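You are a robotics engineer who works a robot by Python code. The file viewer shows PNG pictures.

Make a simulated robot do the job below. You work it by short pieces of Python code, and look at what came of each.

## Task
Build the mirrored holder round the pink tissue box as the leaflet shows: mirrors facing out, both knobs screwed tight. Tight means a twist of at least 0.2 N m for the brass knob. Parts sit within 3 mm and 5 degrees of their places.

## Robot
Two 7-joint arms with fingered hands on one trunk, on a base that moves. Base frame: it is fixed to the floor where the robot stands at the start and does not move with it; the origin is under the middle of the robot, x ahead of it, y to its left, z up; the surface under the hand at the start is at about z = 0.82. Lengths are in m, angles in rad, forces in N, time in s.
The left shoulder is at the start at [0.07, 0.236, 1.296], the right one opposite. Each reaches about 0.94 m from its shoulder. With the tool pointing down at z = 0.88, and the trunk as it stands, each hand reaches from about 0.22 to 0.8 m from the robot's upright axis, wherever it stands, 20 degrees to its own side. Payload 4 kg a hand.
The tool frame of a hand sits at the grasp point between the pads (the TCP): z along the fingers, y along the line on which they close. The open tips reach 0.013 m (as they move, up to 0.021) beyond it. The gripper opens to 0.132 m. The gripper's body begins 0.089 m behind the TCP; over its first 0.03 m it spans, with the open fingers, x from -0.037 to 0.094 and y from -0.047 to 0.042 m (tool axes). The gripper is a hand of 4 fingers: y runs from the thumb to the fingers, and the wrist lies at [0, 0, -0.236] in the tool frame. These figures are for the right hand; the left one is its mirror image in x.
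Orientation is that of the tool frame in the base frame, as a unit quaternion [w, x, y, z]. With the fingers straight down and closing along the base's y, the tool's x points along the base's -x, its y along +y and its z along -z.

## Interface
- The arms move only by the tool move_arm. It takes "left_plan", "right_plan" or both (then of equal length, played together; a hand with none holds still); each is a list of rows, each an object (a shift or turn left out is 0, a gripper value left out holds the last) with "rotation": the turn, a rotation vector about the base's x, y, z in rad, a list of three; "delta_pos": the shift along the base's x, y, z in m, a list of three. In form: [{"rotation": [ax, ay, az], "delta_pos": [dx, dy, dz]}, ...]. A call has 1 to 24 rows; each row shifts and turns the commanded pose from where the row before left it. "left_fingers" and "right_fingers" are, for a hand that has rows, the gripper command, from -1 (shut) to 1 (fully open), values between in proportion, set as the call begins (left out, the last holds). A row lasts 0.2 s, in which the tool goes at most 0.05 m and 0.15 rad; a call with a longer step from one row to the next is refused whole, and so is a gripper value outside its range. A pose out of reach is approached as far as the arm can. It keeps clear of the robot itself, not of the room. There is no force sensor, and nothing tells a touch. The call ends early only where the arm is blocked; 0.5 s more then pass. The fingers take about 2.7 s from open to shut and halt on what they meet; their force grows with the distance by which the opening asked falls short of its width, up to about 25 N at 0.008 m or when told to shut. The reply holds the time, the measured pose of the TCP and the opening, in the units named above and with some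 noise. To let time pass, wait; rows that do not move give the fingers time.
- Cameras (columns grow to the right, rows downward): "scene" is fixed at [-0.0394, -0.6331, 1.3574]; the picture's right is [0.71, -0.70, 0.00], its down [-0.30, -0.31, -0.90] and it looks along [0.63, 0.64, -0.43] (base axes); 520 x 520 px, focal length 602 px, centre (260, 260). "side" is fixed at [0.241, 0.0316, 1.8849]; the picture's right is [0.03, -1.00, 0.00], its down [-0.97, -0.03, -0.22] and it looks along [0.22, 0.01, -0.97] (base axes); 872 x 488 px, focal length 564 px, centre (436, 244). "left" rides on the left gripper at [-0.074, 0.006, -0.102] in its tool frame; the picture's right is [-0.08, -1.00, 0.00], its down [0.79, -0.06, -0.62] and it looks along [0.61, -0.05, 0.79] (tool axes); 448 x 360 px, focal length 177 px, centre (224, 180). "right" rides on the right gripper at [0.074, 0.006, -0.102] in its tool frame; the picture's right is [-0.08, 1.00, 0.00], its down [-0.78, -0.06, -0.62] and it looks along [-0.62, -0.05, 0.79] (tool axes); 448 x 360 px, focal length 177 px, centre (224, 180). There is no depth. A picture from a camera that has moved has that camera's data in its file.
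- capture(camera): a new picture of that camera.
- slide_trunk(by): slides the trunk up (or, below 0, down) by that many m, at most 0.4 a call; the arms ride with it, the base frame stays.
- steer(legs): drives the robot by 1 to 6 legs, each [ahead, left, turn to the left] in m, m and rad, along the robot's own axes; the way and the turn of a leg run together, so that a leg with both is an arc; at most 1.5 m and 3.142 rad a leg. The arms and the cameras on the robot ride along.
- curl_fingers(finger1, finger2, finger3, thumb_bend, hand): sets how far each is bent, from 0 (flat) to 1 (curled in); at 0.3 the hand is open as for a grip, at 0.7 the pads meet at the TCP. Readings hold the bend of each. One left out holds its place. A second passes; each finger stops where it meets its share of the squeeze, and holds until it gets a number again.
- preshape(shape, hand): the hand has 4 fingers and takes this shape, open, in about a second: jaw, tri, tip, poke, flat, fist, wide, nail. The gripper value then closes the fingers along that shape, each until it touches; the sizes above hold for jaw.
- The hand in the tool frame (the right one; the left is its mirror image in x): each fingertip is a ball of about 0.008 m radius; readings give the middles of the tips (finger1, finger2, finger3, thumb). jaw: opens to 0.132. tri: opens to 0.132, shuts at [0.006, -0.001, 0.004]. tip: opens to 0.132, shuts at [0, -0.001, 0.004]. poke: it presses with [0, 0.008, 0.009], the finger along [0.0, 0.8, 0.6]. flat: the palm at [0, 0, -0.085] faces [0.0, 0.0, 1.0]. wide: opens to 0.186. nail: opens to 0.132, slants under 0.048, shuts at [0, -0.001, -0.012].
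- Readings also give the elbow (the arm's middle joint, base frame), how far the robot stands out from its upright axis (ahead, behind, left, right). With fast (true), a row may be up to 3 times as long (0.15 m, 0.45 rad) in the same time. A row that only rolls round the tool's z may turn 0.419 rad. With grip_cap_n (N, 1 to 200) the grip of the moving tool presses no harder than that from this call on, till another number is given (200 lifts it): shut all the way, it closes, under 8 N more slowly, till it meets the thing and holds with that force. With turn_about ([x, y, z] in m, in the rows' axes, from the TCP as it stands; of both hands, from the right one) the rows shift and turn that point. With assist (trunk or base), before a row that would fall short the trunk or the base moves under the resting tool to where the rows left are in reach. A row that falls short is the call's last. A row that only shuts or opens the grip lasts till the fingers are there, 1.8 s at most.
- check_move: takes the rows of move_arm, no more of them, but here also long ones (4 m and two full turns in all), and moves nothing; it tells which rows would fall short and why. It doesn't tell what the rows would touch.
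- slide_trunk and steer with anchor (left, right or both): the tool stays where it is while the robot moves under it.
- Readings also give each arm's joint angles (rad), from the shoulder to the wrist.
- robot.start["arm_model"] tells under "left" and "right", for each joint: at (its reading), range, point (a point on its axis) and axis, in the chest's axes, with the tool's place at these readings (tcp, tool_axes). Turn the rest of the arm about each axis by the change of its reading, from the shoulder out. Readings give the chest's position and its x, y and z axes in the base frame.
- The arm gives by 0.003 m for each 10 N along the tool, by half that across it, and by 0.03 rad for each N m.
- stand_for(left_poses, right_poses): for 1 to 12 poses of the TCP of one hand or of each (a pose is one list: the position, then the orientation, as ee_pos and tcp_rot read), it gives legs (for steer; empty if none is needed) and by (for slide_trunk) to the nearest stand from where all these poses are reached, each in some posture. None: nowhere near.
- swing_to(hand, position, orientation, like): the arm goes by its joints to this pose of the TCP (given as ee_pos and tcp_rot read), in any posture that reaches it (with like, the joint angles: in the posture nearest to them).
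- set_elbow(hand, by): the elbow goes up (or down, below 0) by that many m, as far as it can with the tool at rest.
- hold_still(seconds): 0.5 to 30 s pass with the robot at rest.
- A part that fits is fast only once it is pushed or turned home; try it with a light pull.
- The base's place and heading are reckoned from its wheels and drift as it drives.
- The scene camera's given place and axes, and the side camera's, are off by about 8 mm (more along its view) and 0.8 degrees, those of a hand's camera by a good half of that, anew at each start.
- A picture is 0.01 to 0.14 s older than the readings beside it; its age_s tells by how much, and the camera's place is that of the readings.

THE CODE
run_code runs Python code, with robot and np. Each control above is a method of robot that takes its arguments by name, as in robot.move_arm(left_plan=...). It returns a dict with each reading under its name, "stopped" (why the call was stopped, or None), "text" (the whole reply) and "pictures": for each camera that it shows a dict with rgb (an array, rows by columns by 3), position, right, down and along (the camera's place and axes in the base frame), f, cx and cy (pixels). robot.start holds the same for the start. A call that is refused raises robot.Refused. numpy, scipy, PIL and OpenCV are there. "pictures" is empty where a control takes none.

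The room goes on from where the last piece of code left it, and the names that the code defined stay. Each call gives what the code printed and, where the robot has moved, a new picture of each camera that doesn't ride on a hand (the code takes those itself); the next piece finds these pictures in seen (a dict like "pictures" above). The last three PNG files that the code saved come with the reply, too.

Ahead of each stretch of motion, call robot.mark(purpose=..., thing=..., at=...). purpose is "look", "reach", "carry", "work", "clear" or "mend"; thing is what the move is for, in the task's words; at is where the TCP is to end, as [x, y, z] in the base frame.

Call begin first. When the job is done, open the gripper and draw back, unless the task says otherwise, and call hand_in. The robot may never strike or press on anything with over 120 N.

Request:
begin()

```text
The code runs in /workdir/runs/start0.
clock: 0.0
left_ee_pos: [0.5066, 0.2394, 1.129]
left_tcp_rot: [-0.001, 0.0, 1.0, 0.0]
left_finger_gap: 0.1319
left_shape: jaw
left_bend: [0.3, 0.3, 0.3, 0.3]
left_fingertips: [[-0.0231, 0.0742, 0.0047], [0.0003, 0.0743, 0.0054], [0.0235, 0.074, 0.0048], [0.0, -0.0767, 0.0041]]
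left_joint angles: [2.215, 0.731, -1.995, 1.871, -1.461, 0.45, -2.079]
left_elbow: [0.3009, 0.4458, 1.4535]
right_ee_pos: [0.44, -0.2027, 1.1716]
right_tcp_rot: [-0.001, 0.0, 1.0, 0.0]
right_finger_gap: 0.1317
right_shape: jaw
right_bend: [0.3, 0.3, 0.3, 0.3]
right_fingertips: [[0.023, 0.0741, 0.0051], [0.0, 0.0742, 0.0053], [-0.0229, 0.0742, 0.0043], [0.0002, -0.0756, 0.0038]]
right_joint angles: [-0.473, 2.555, 0.778, 2.131, -1.059, 0.693, 1.365]
right_elbow: [0.2268, -0.4055, 1.5555]
trunk travel left (down, up): [-0.775, 0.165]
robot x, y, heading: [-0.0011, -0.0025, 0.004]
stands out: [0.606, 0.288, 0.526, 0.49]
chest position: [0.0036, 0.0007, 1.2954]
chest axes: [[1.0, 0.0, -0.0032], [0.0, 1.0, -0.0002], [0.0032, 0.0002, 1.0]]
at 0 s; pictures: scene, side
```

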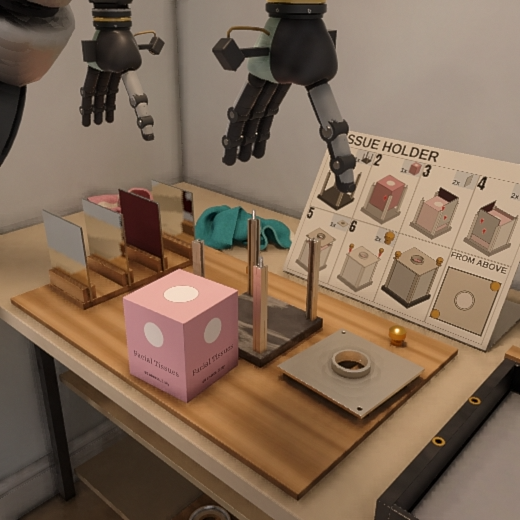

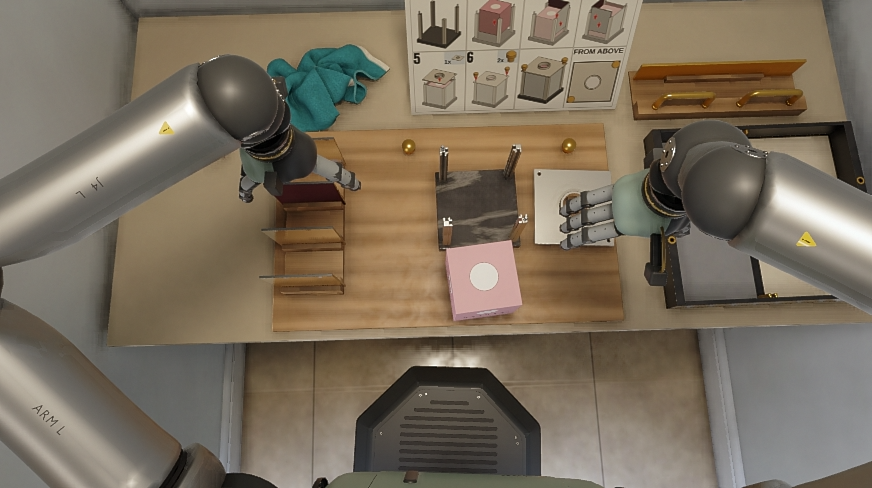

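```python
from PIL import Image
import cv2, json
print(robot.start.keys())
pics={}
for c in ['scene','side','left','right']:
    r=robot.capture(camera=c)
    print(r.keys())
    p=r['pictures'][c]
    pics[c]=p
    print(c,{k:v for k,v in p.items() if k!='rgb'})
    Image.fromarray(p['rgb']).save(f'{c}0.png')
def crop(p,box,s,name):
    im=Image.fromarray(p['rgb'] if isinstance(p,dict) else p).crop(box)
    im=im.resize((int(im.width*s),int(im.height*s)),Image.LANCZOS); im.save(name)
crop(pics['scene'],(280,120,520,360),5,'a.png')
crop(pics['left'],(0,0,448,360),2.5,'b.png')
crop(pics['right'],(0,0,448,360),2.5,'c.png')
print(robot.start['arm_model'])
```

```text
dict_keys(['stopped', 'text', 'clock', 'left_ee_pos', 'left_tcp_rot', 'left_finger_gap', 'left_shape', 'left_bend', 'left_fingertips', 'left_joint angles', 'left_elbow', 'right_ee_pos', 'right_tcp_rot', 'right_finger_gap', 'right_shape', 'right_bend', 'right_fingertips', 'right_joint angles', 'right_elbow', 'trunk travel left (down, up)', 'robot x, y, heading', 'stands out', 'chest position', 'chest axes', 'pictures', 'arm_model'])
dict_keys(['stopped', 'text', 'taken', 'pictures'])
scene {'position': array([-0.0394, -0.6331,  1.3574]), 'right': array([ 0.7107, -0.7035,  0.    ]), 'down': array([-0.3031, -0.3062, -0.9024]), 'along': array([ 0.6349,  0.6414, -0.4308]), 'f': 601.5, 'cx': 260.0, 'cy': 260.0, 'age_s': 0.118}
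dict_keys(['stopped', 'text', 'taken', 'pictures'])
side {'position': array([0.241 , 0.0316, 1.8849]), 'right': array([ 0.0327, -0.9995,  0.    ]), 'down': array([-0.9741, -0.0319, -0.2241]), 'along': array([ 0.2239,  0.0073, -0.9746]), 'f': 564.4, 'cx': 436.0, 'cy': 244.0, 'age_s': 0.105}
dict_keys(['stopped', 'text', 'taken', 'pictures'])
left {'position': array([0.5794, 0.2449, 1.2326]), 'right': array([ 7.710e-02, -9.971e-01,  1.000e-04]), 'down': array([-0.7835, -0.0605,  0.6184]), 'along': array([-0.6167, -0.0478, -0.7858]), 'f': 177.3, 'cx': 224.0, 'cy': 180.0, 'age_s': 0.134}
dict_keys(['stopped', 'text', 'taken', 'pictures'])
right {'position': array([ 0.3663, -0.1964,  1.273 ]), 'right': array([ 0.0763,  0.9971, -0.0013]), 'down': array([ 0.7847, -0.0592,  0.617 ]), 'along': array([ 0.6152, -0.0482, -0.7869]), 'f': 177.3, 'cx': 224.0, 'cy': 180.0, 'age_s': 0.106}
{'left': {'at': [2.21482, 0.73199, -1.99526, 1.87082, -1.46136, 0.45082, -2.07886], 'range': [[-1.15192, 2.96706], [-0.40143, 2.56563], [-2.56563, 2.56563], [0.03491, 2.51327], [-1.46608, 1.46608], [-2.00713, 2.00713], [-3.00197, 3.00197]], 'point': [[0.0658, 0.162, 0.0005], [0.0658, 0.2353, 0.0005], [0.1277, 0.3049, 0.0473], [0.295, 0.4461, 0.1576], [0.467, 0.2231, 0.1446], [0.4972, 0.2398, 0.0741], [0.4975, 0.2398, 0.0191]], 'axis': [[0.0, -1.0, -0.0002], [-0.603, -0.0002, 0.7978], [-0.5934, -0.6683, -0.4486], [0.3299, 0.3065, -0.8929], [-0.7839, -0.4381, -0.44], [-0.4869, 0.8735, -0.0023], [-0.0053, -0.0003, 1.0]], 'slides': [False, False, False, False, False, False, False], 'tcp': [0.4985, 0.2399, -0.1622], 'tool_axes': [[-1.0, -0.0004, -0.0053], [-0.0004, 1.0, 0.0003], [0.0053, 0.0003, -1.0]]}, 'right': {'at': [-0.47246, 2.55534, 0.77911, 2.13035, -1.05994, 0.6929, 1.36415], 'range': [[-1.15192, 2.96706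], [-0.40143, 2.56563], [-2.56563, 2.56563], [0.03491, 2.51327], [-1.46608, 1.46608], [-2.00713, 2.00713], [-3.00197, 3.00197]], 'point': [[0.0658, -0.1625, 0.0005], [0.0658, -0.2358, 0.0004], [0.1051, -0.2934, 0.0779], [0.2222, -0.4096, 0.2593], [0.3821, -0.1933, 0.1749], [0.4315, -0.2036, 0.1148], [0.4318, -0.2035, 0.0598]], 'axis': [[0.0, -1.0, -0.0002], [-0.8919, -0.0001, 0.4523], [0.3768, -0.5533, 0.7429], [-0.4486, 0.5926, 0.669], [0.7495, -0.1583, 0.6428], [0.2053, 0.9787, 0.0016], [0.0055, 0.0005, -1.0]], 'slides': [False, False, False, False, False, False, False], 'tcp': [0.4328, -0.2034, -0.1216], 'tool_axes': [[-1.0, 0.0001, -0.0055], [0.0001, 1.0, 0.0005], [0.0055, 0.0005, -1.0]]}}
at 0 s; pictures: a.png, b.png, c.png
```

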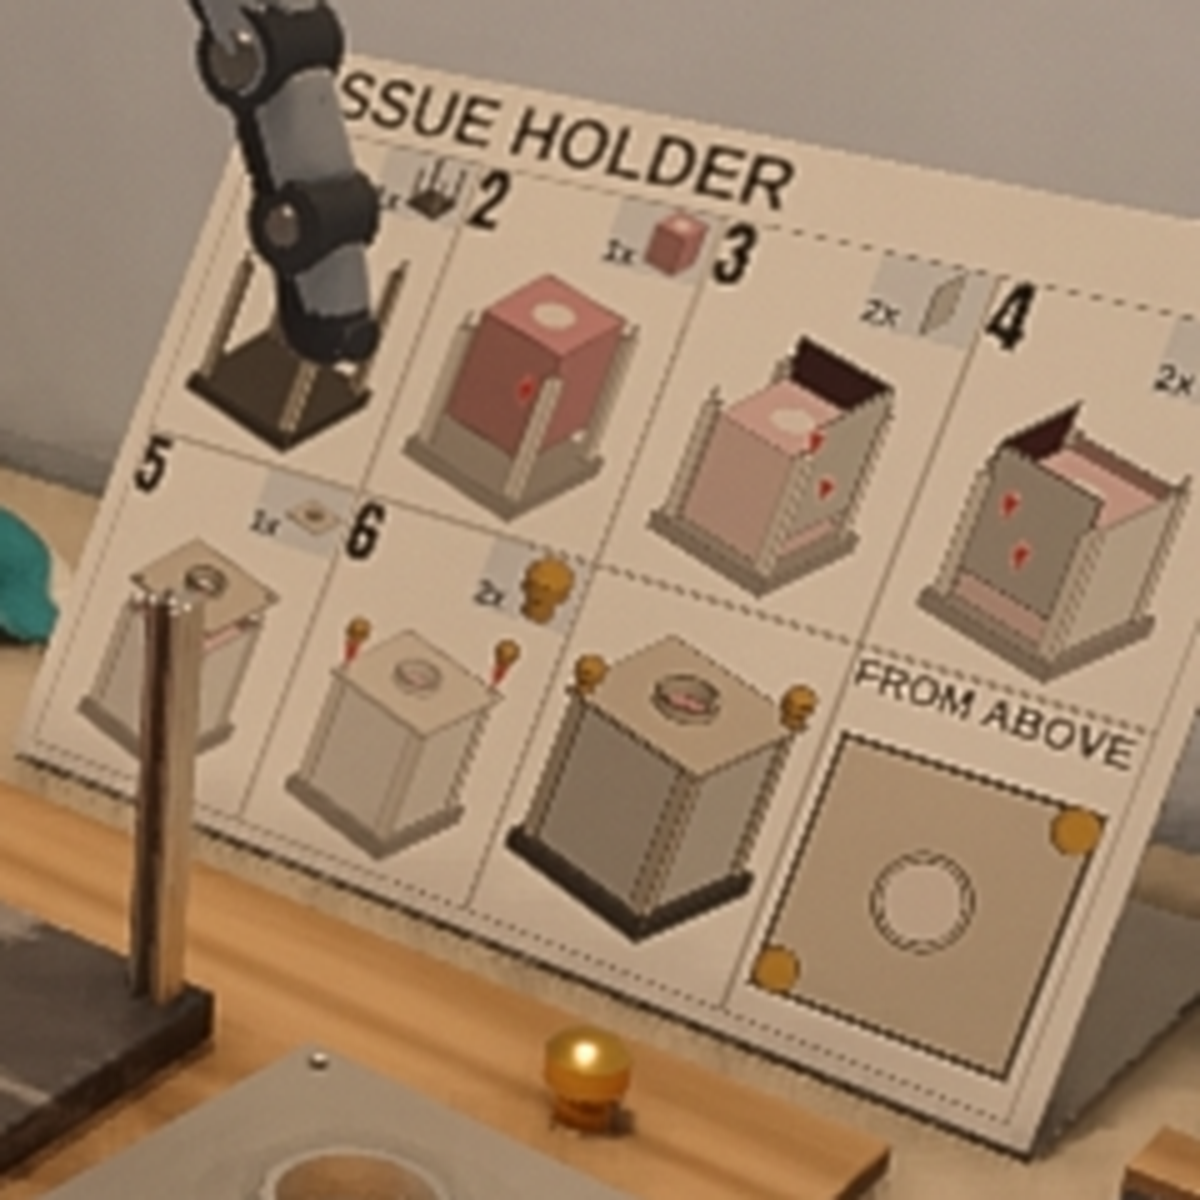

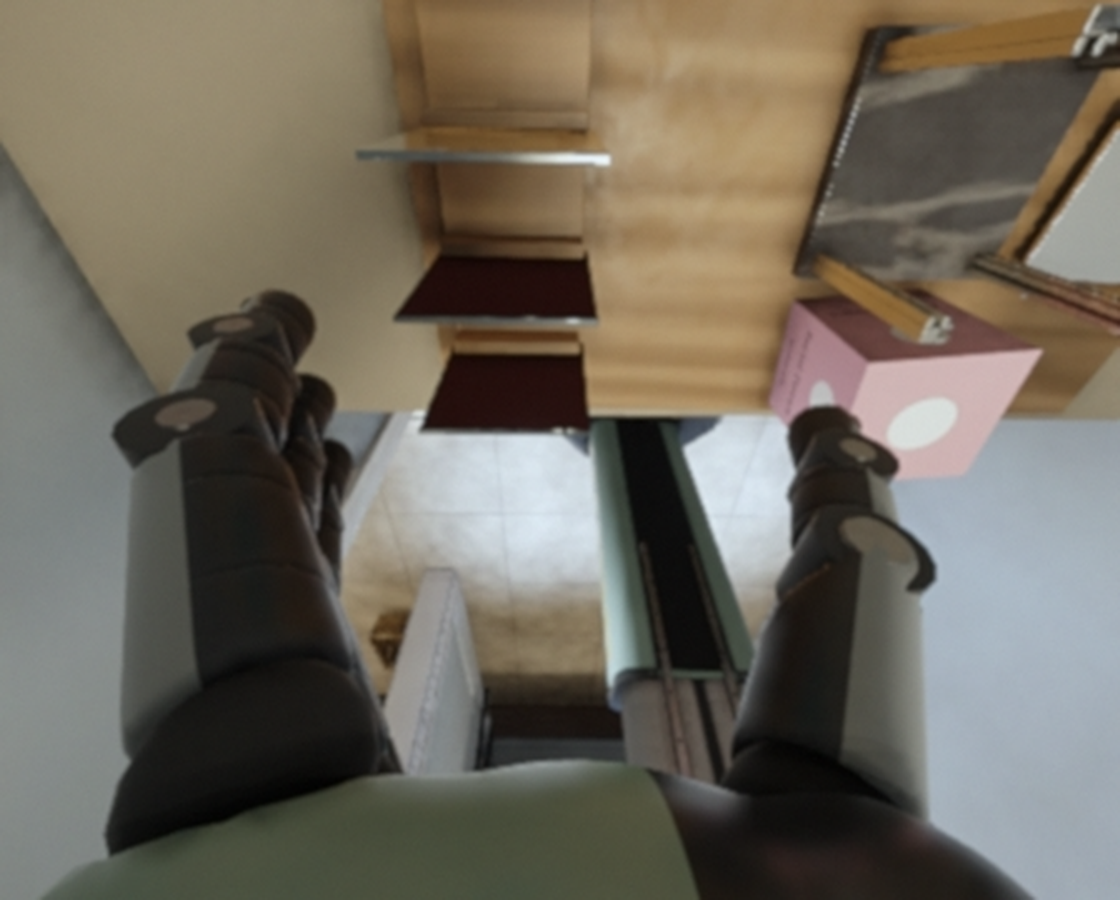

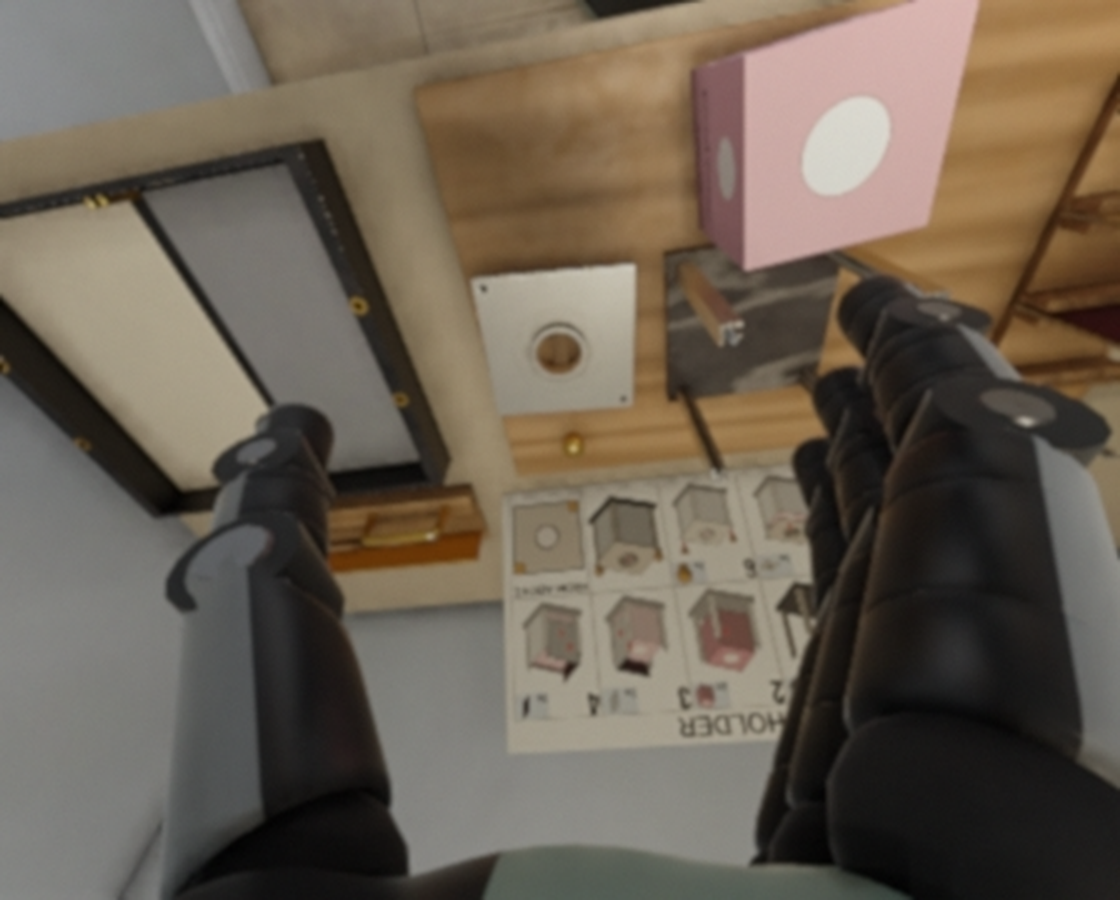

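```python
def cap(c,n=1):
    acc=None
    for i in range(n):
        p=robot.capture(camera=c)['pictures'][c]
        acc=p['rgb'].astype(float) if acc is None else acc+p['rgb']
    p=dict(p); p['rgb']=np.clip(acc/n+.5,0,255).astype(np.uint8); return p
from PIL import ImageDraw
def crop(p,box,s,name,pts=None,grid=None,lines=None,ret=False):
    im=Image.fromarray(p['rgb'] if isinstance(p,dict) else p).crop(box)
    im=im.resize((int(im.width*s),int(im.height*s)),Image.BICUBIC)
    d=ImageDraw.Draw(im)
    T=lambda u,v:((u-box[0])*s,(v-box[1])*s)
    if grid:
        for u in range(-(-box[0]//grid)*grid,box[2],grid):
            x=(u-box[0])*s; d.line([x,0,x,8],fill=(255,255,0)); d.text((x+2,8),str(u),fill=(255,255,0))
        for v in range(-(-box[1]//grid)*grid,box[3],grid):
            y=(v-box[1])*s; d.line([0,y,8,y],fill=(255,255,0)); d.text((10,y-4),str(v),fill=(255,255,0))
    if pts is not None:
        for u,v in pts:
            x,y=T(u,v); d.line([x-5,y,x+5,y],fill=(0,255,0)); d.line([x,y-5,x,y+5],fill=(0,255,0))
    if lines is not None:
        for a,b in lines:
            d.line([*T(*a),*T(*b)],fill=(0,255,255))
    if name: im.save(name)
    if ret: return im
P0={c:cap(c,8) for c in ['scene','side','left','right']}
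crop(P0['side'],(390,0,650,130),5,'a.png',grid=20)
crop(P0['side'],(420,130,630,330),6,'b.png',grid=10)
crop(P0['scene'],(170,190,430,430),5,'c.png',grid=10)
```

```text
at 0 s; pictures: a.png, b.png, c.png
```

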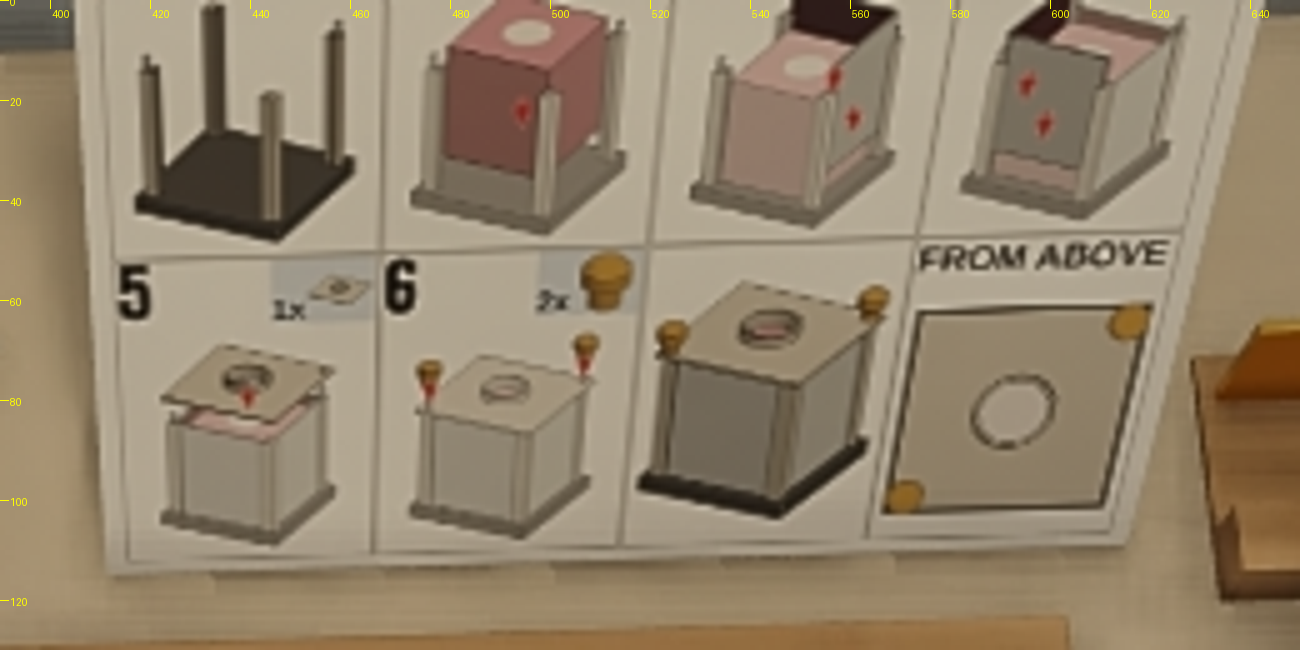

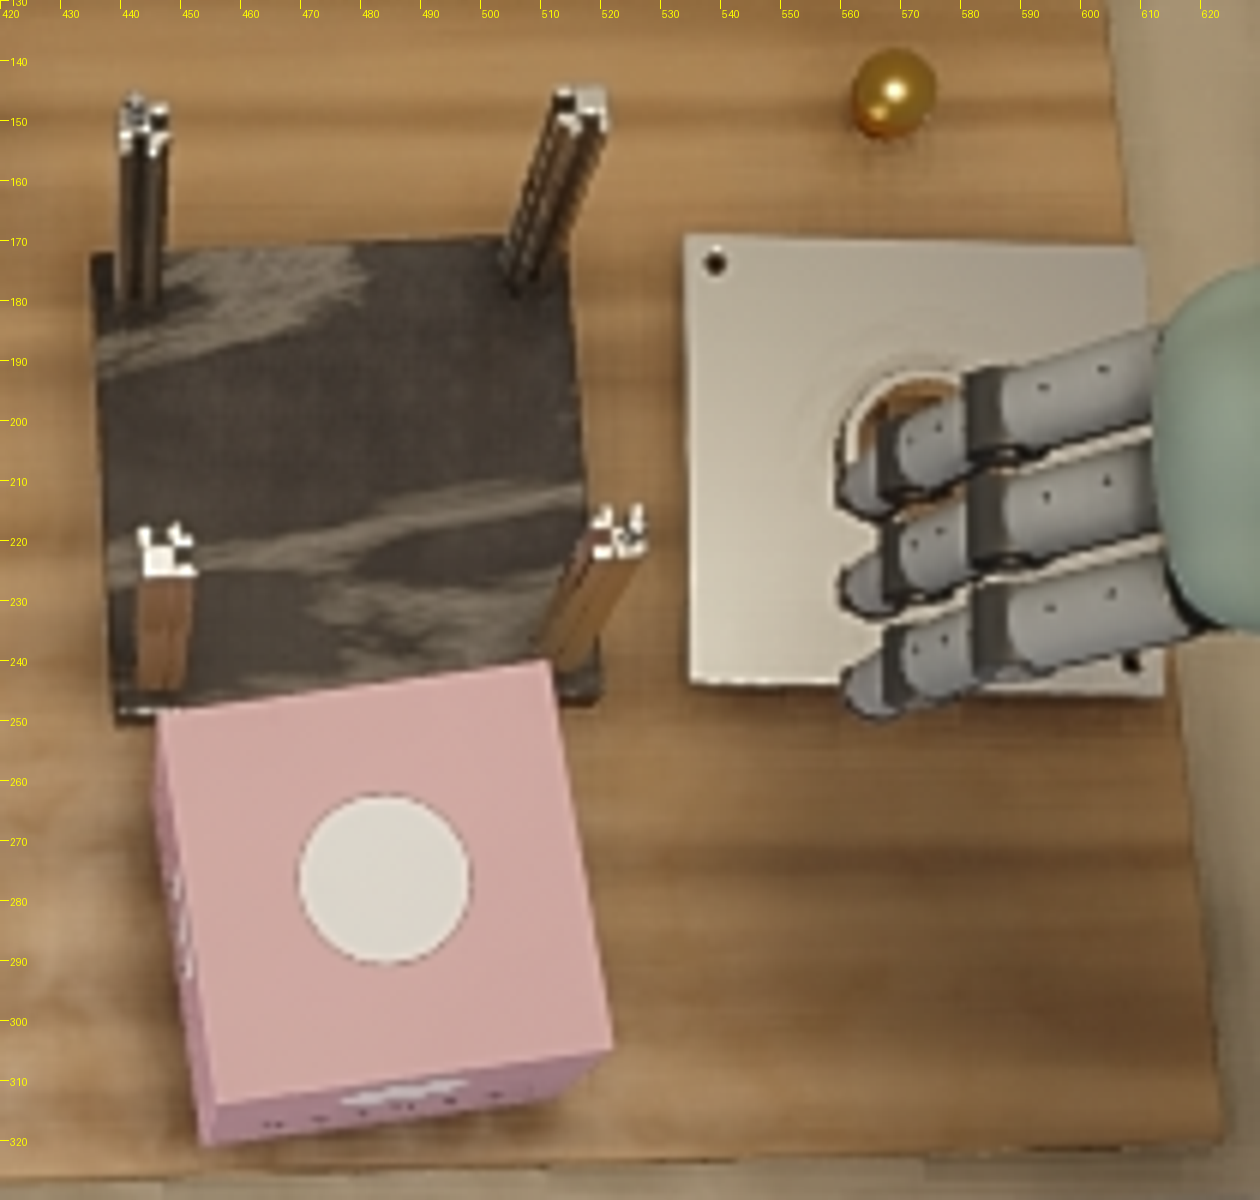

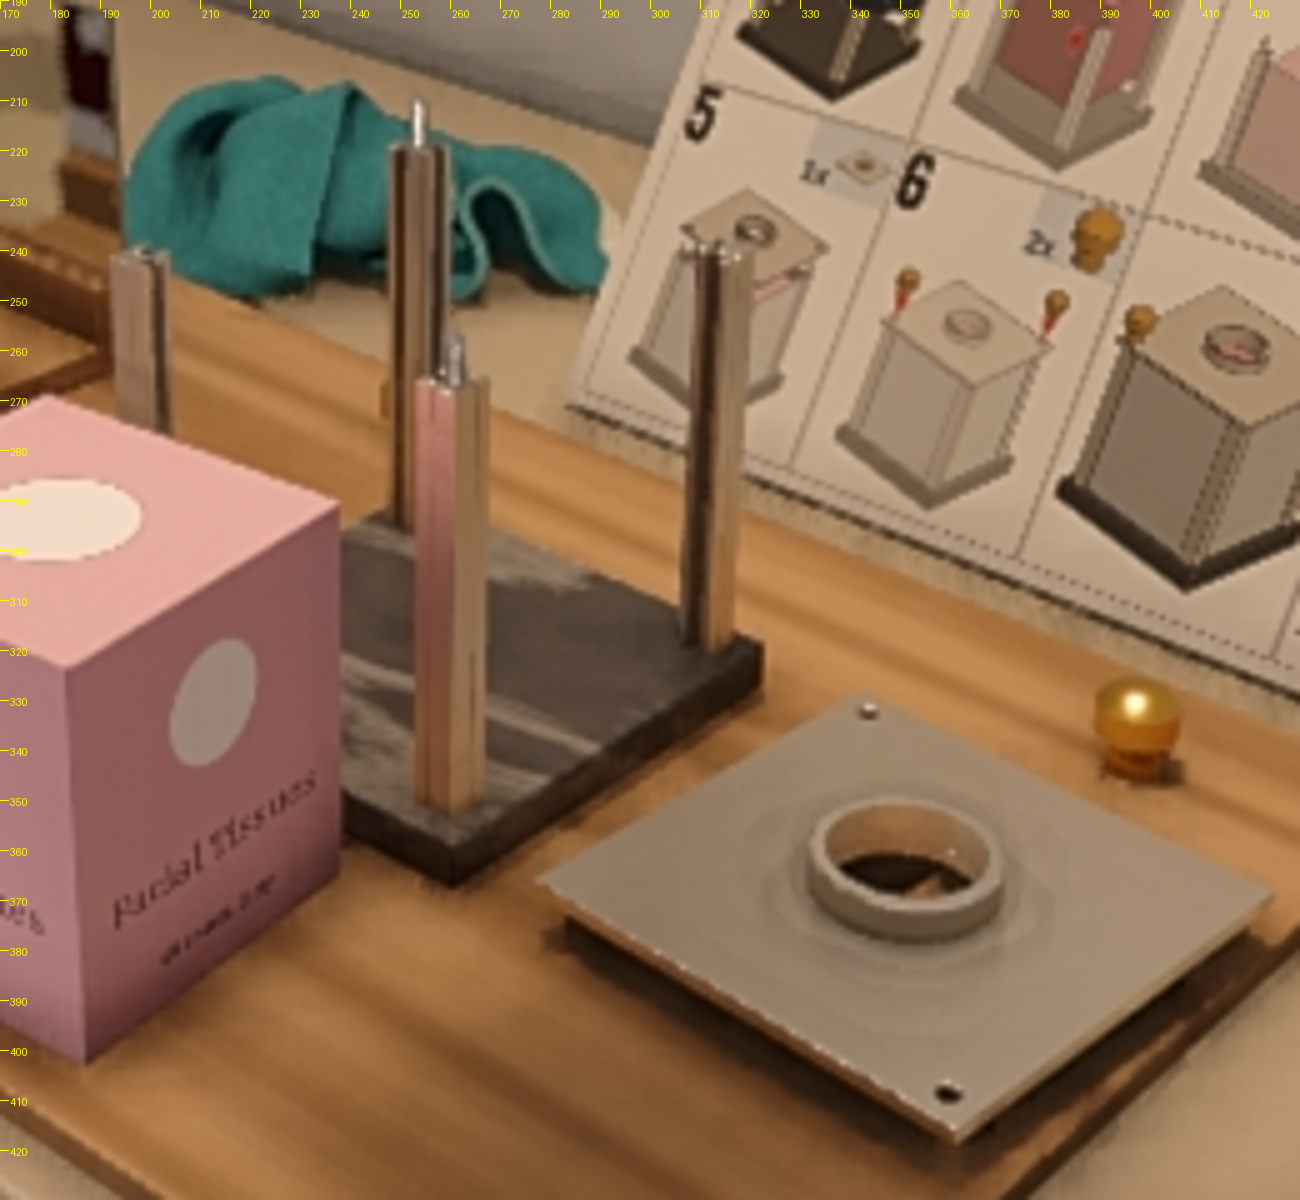

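```python
crop(P0['side'],(240,120,430,340),6,'a.png',grid=10)
crop(P0['scene'],(0,160,260,420),5,'b.png',grid=10)
crop(P0['left'],(130,0,448,200),4.5,'c.png',grid=10)
```

```text
at 0 s; pictures: a.png, b.png, c.png
```

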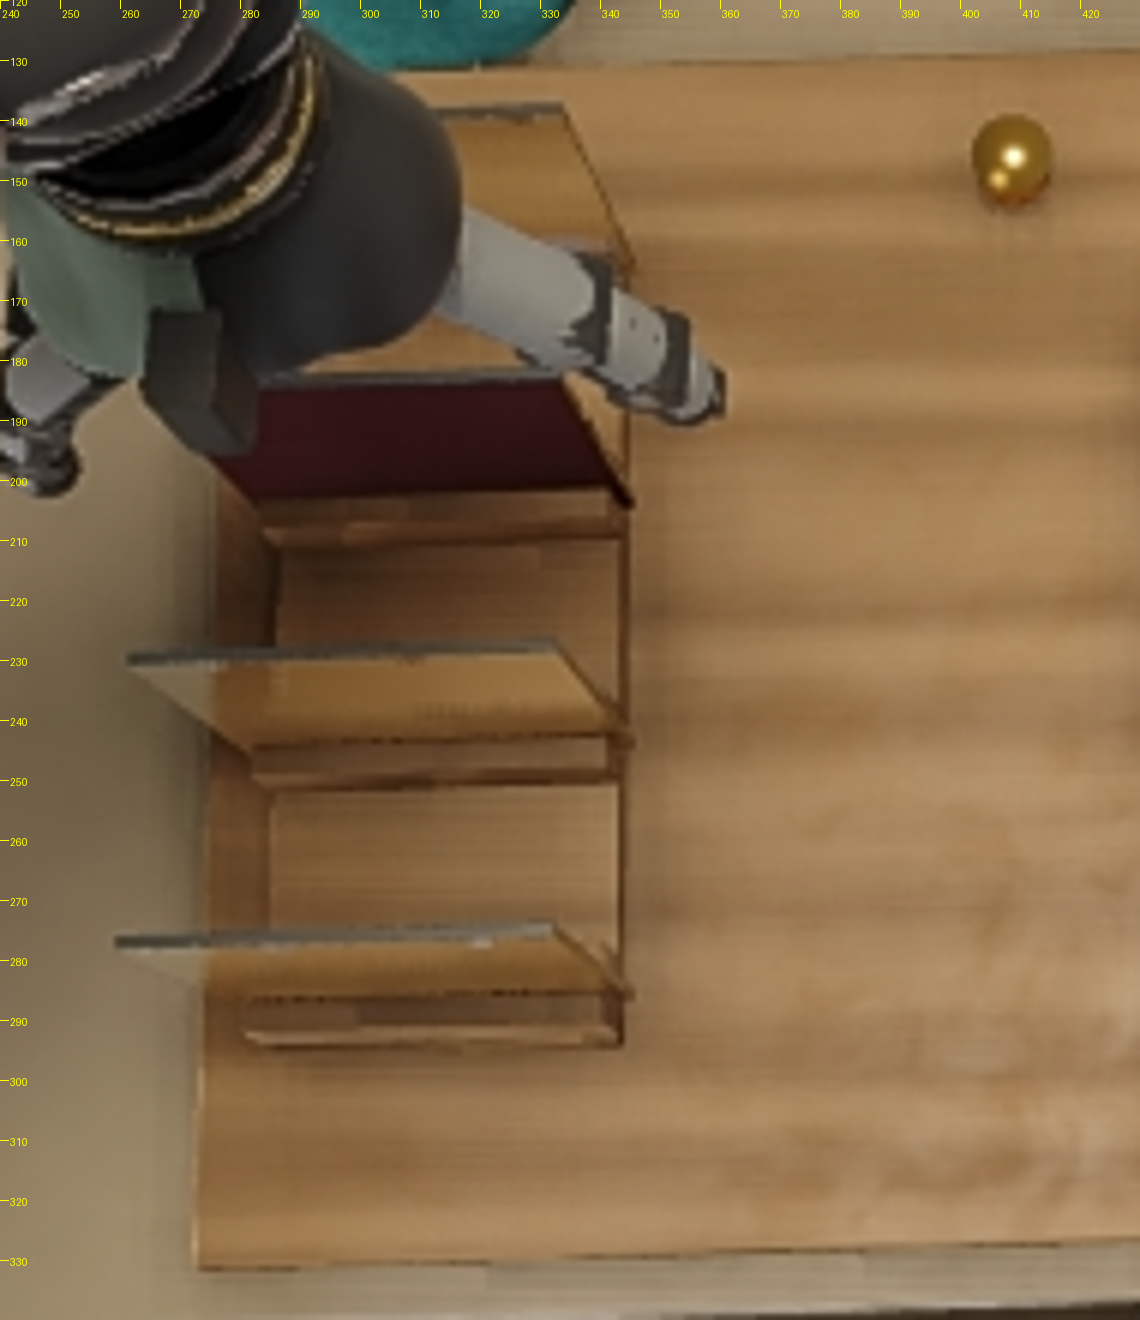

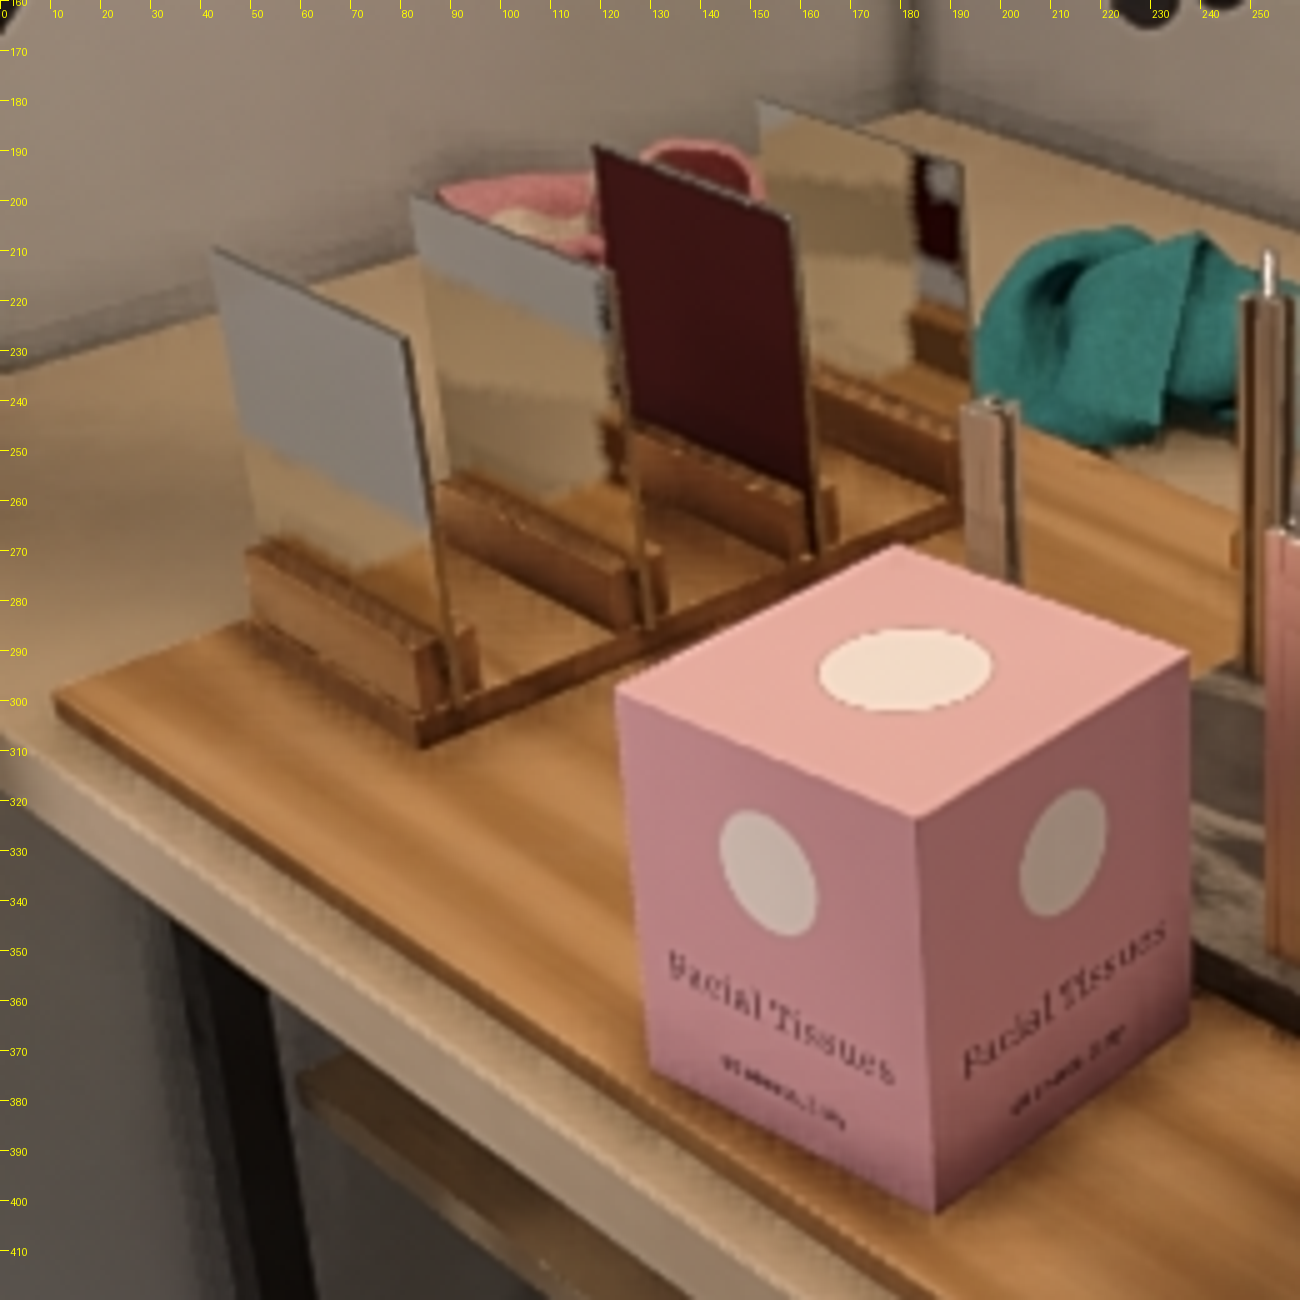

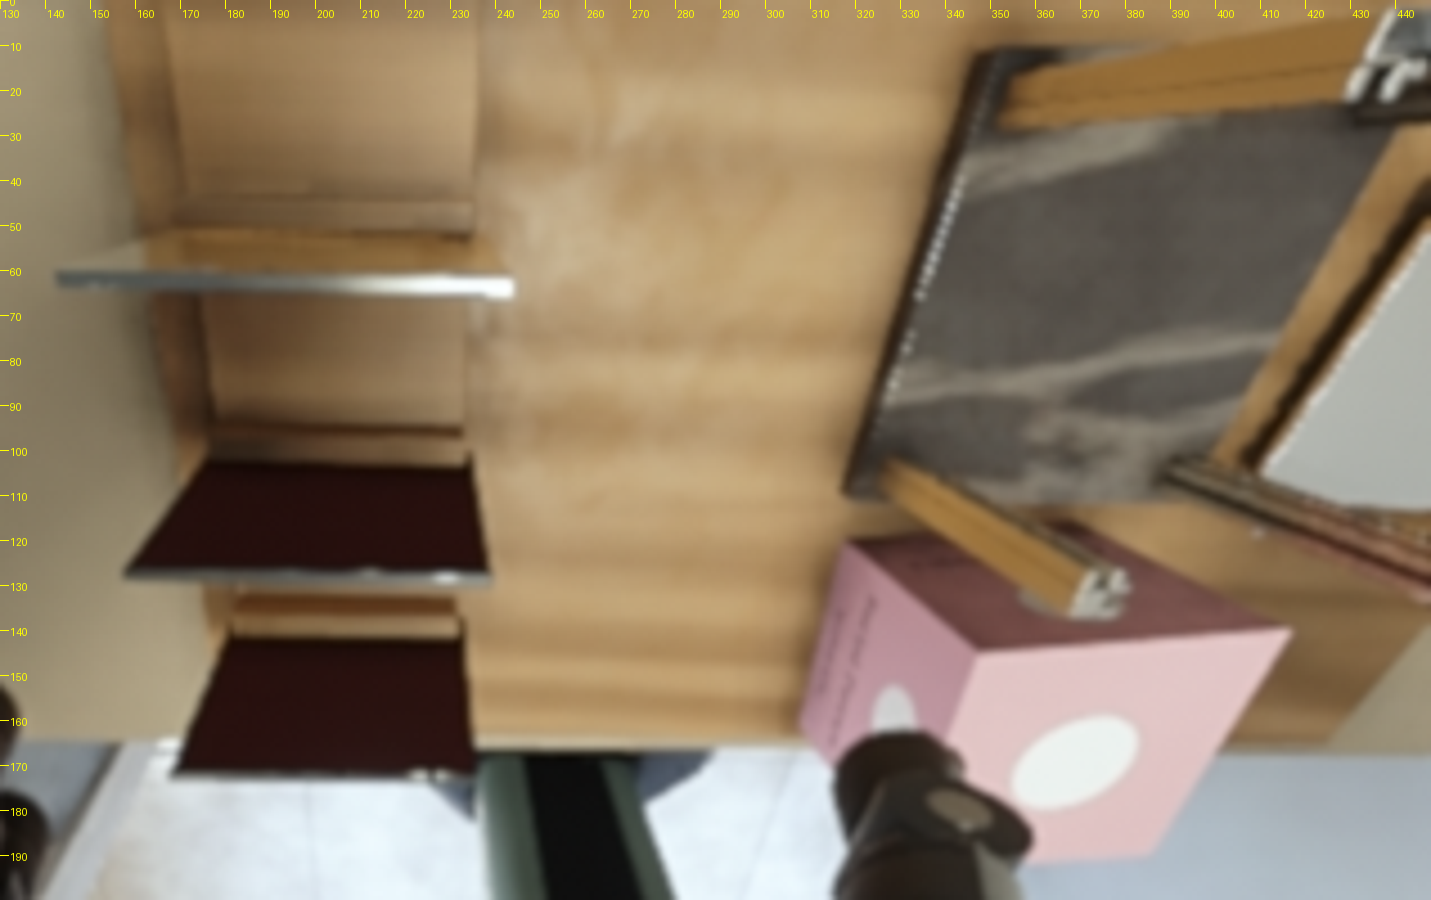

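```python
crop(P0['right'],(160,0,448,200),5,'a.png',grid=10)
crop(P0['scene'],(60,40,380,210),4.5,'b.png',grid=10)
crop(P0['scene'],(250,290,470,510),5,'c.png',grid=10)
```

```text
at 0 s; pictures: a.png, b.png, c.png
```

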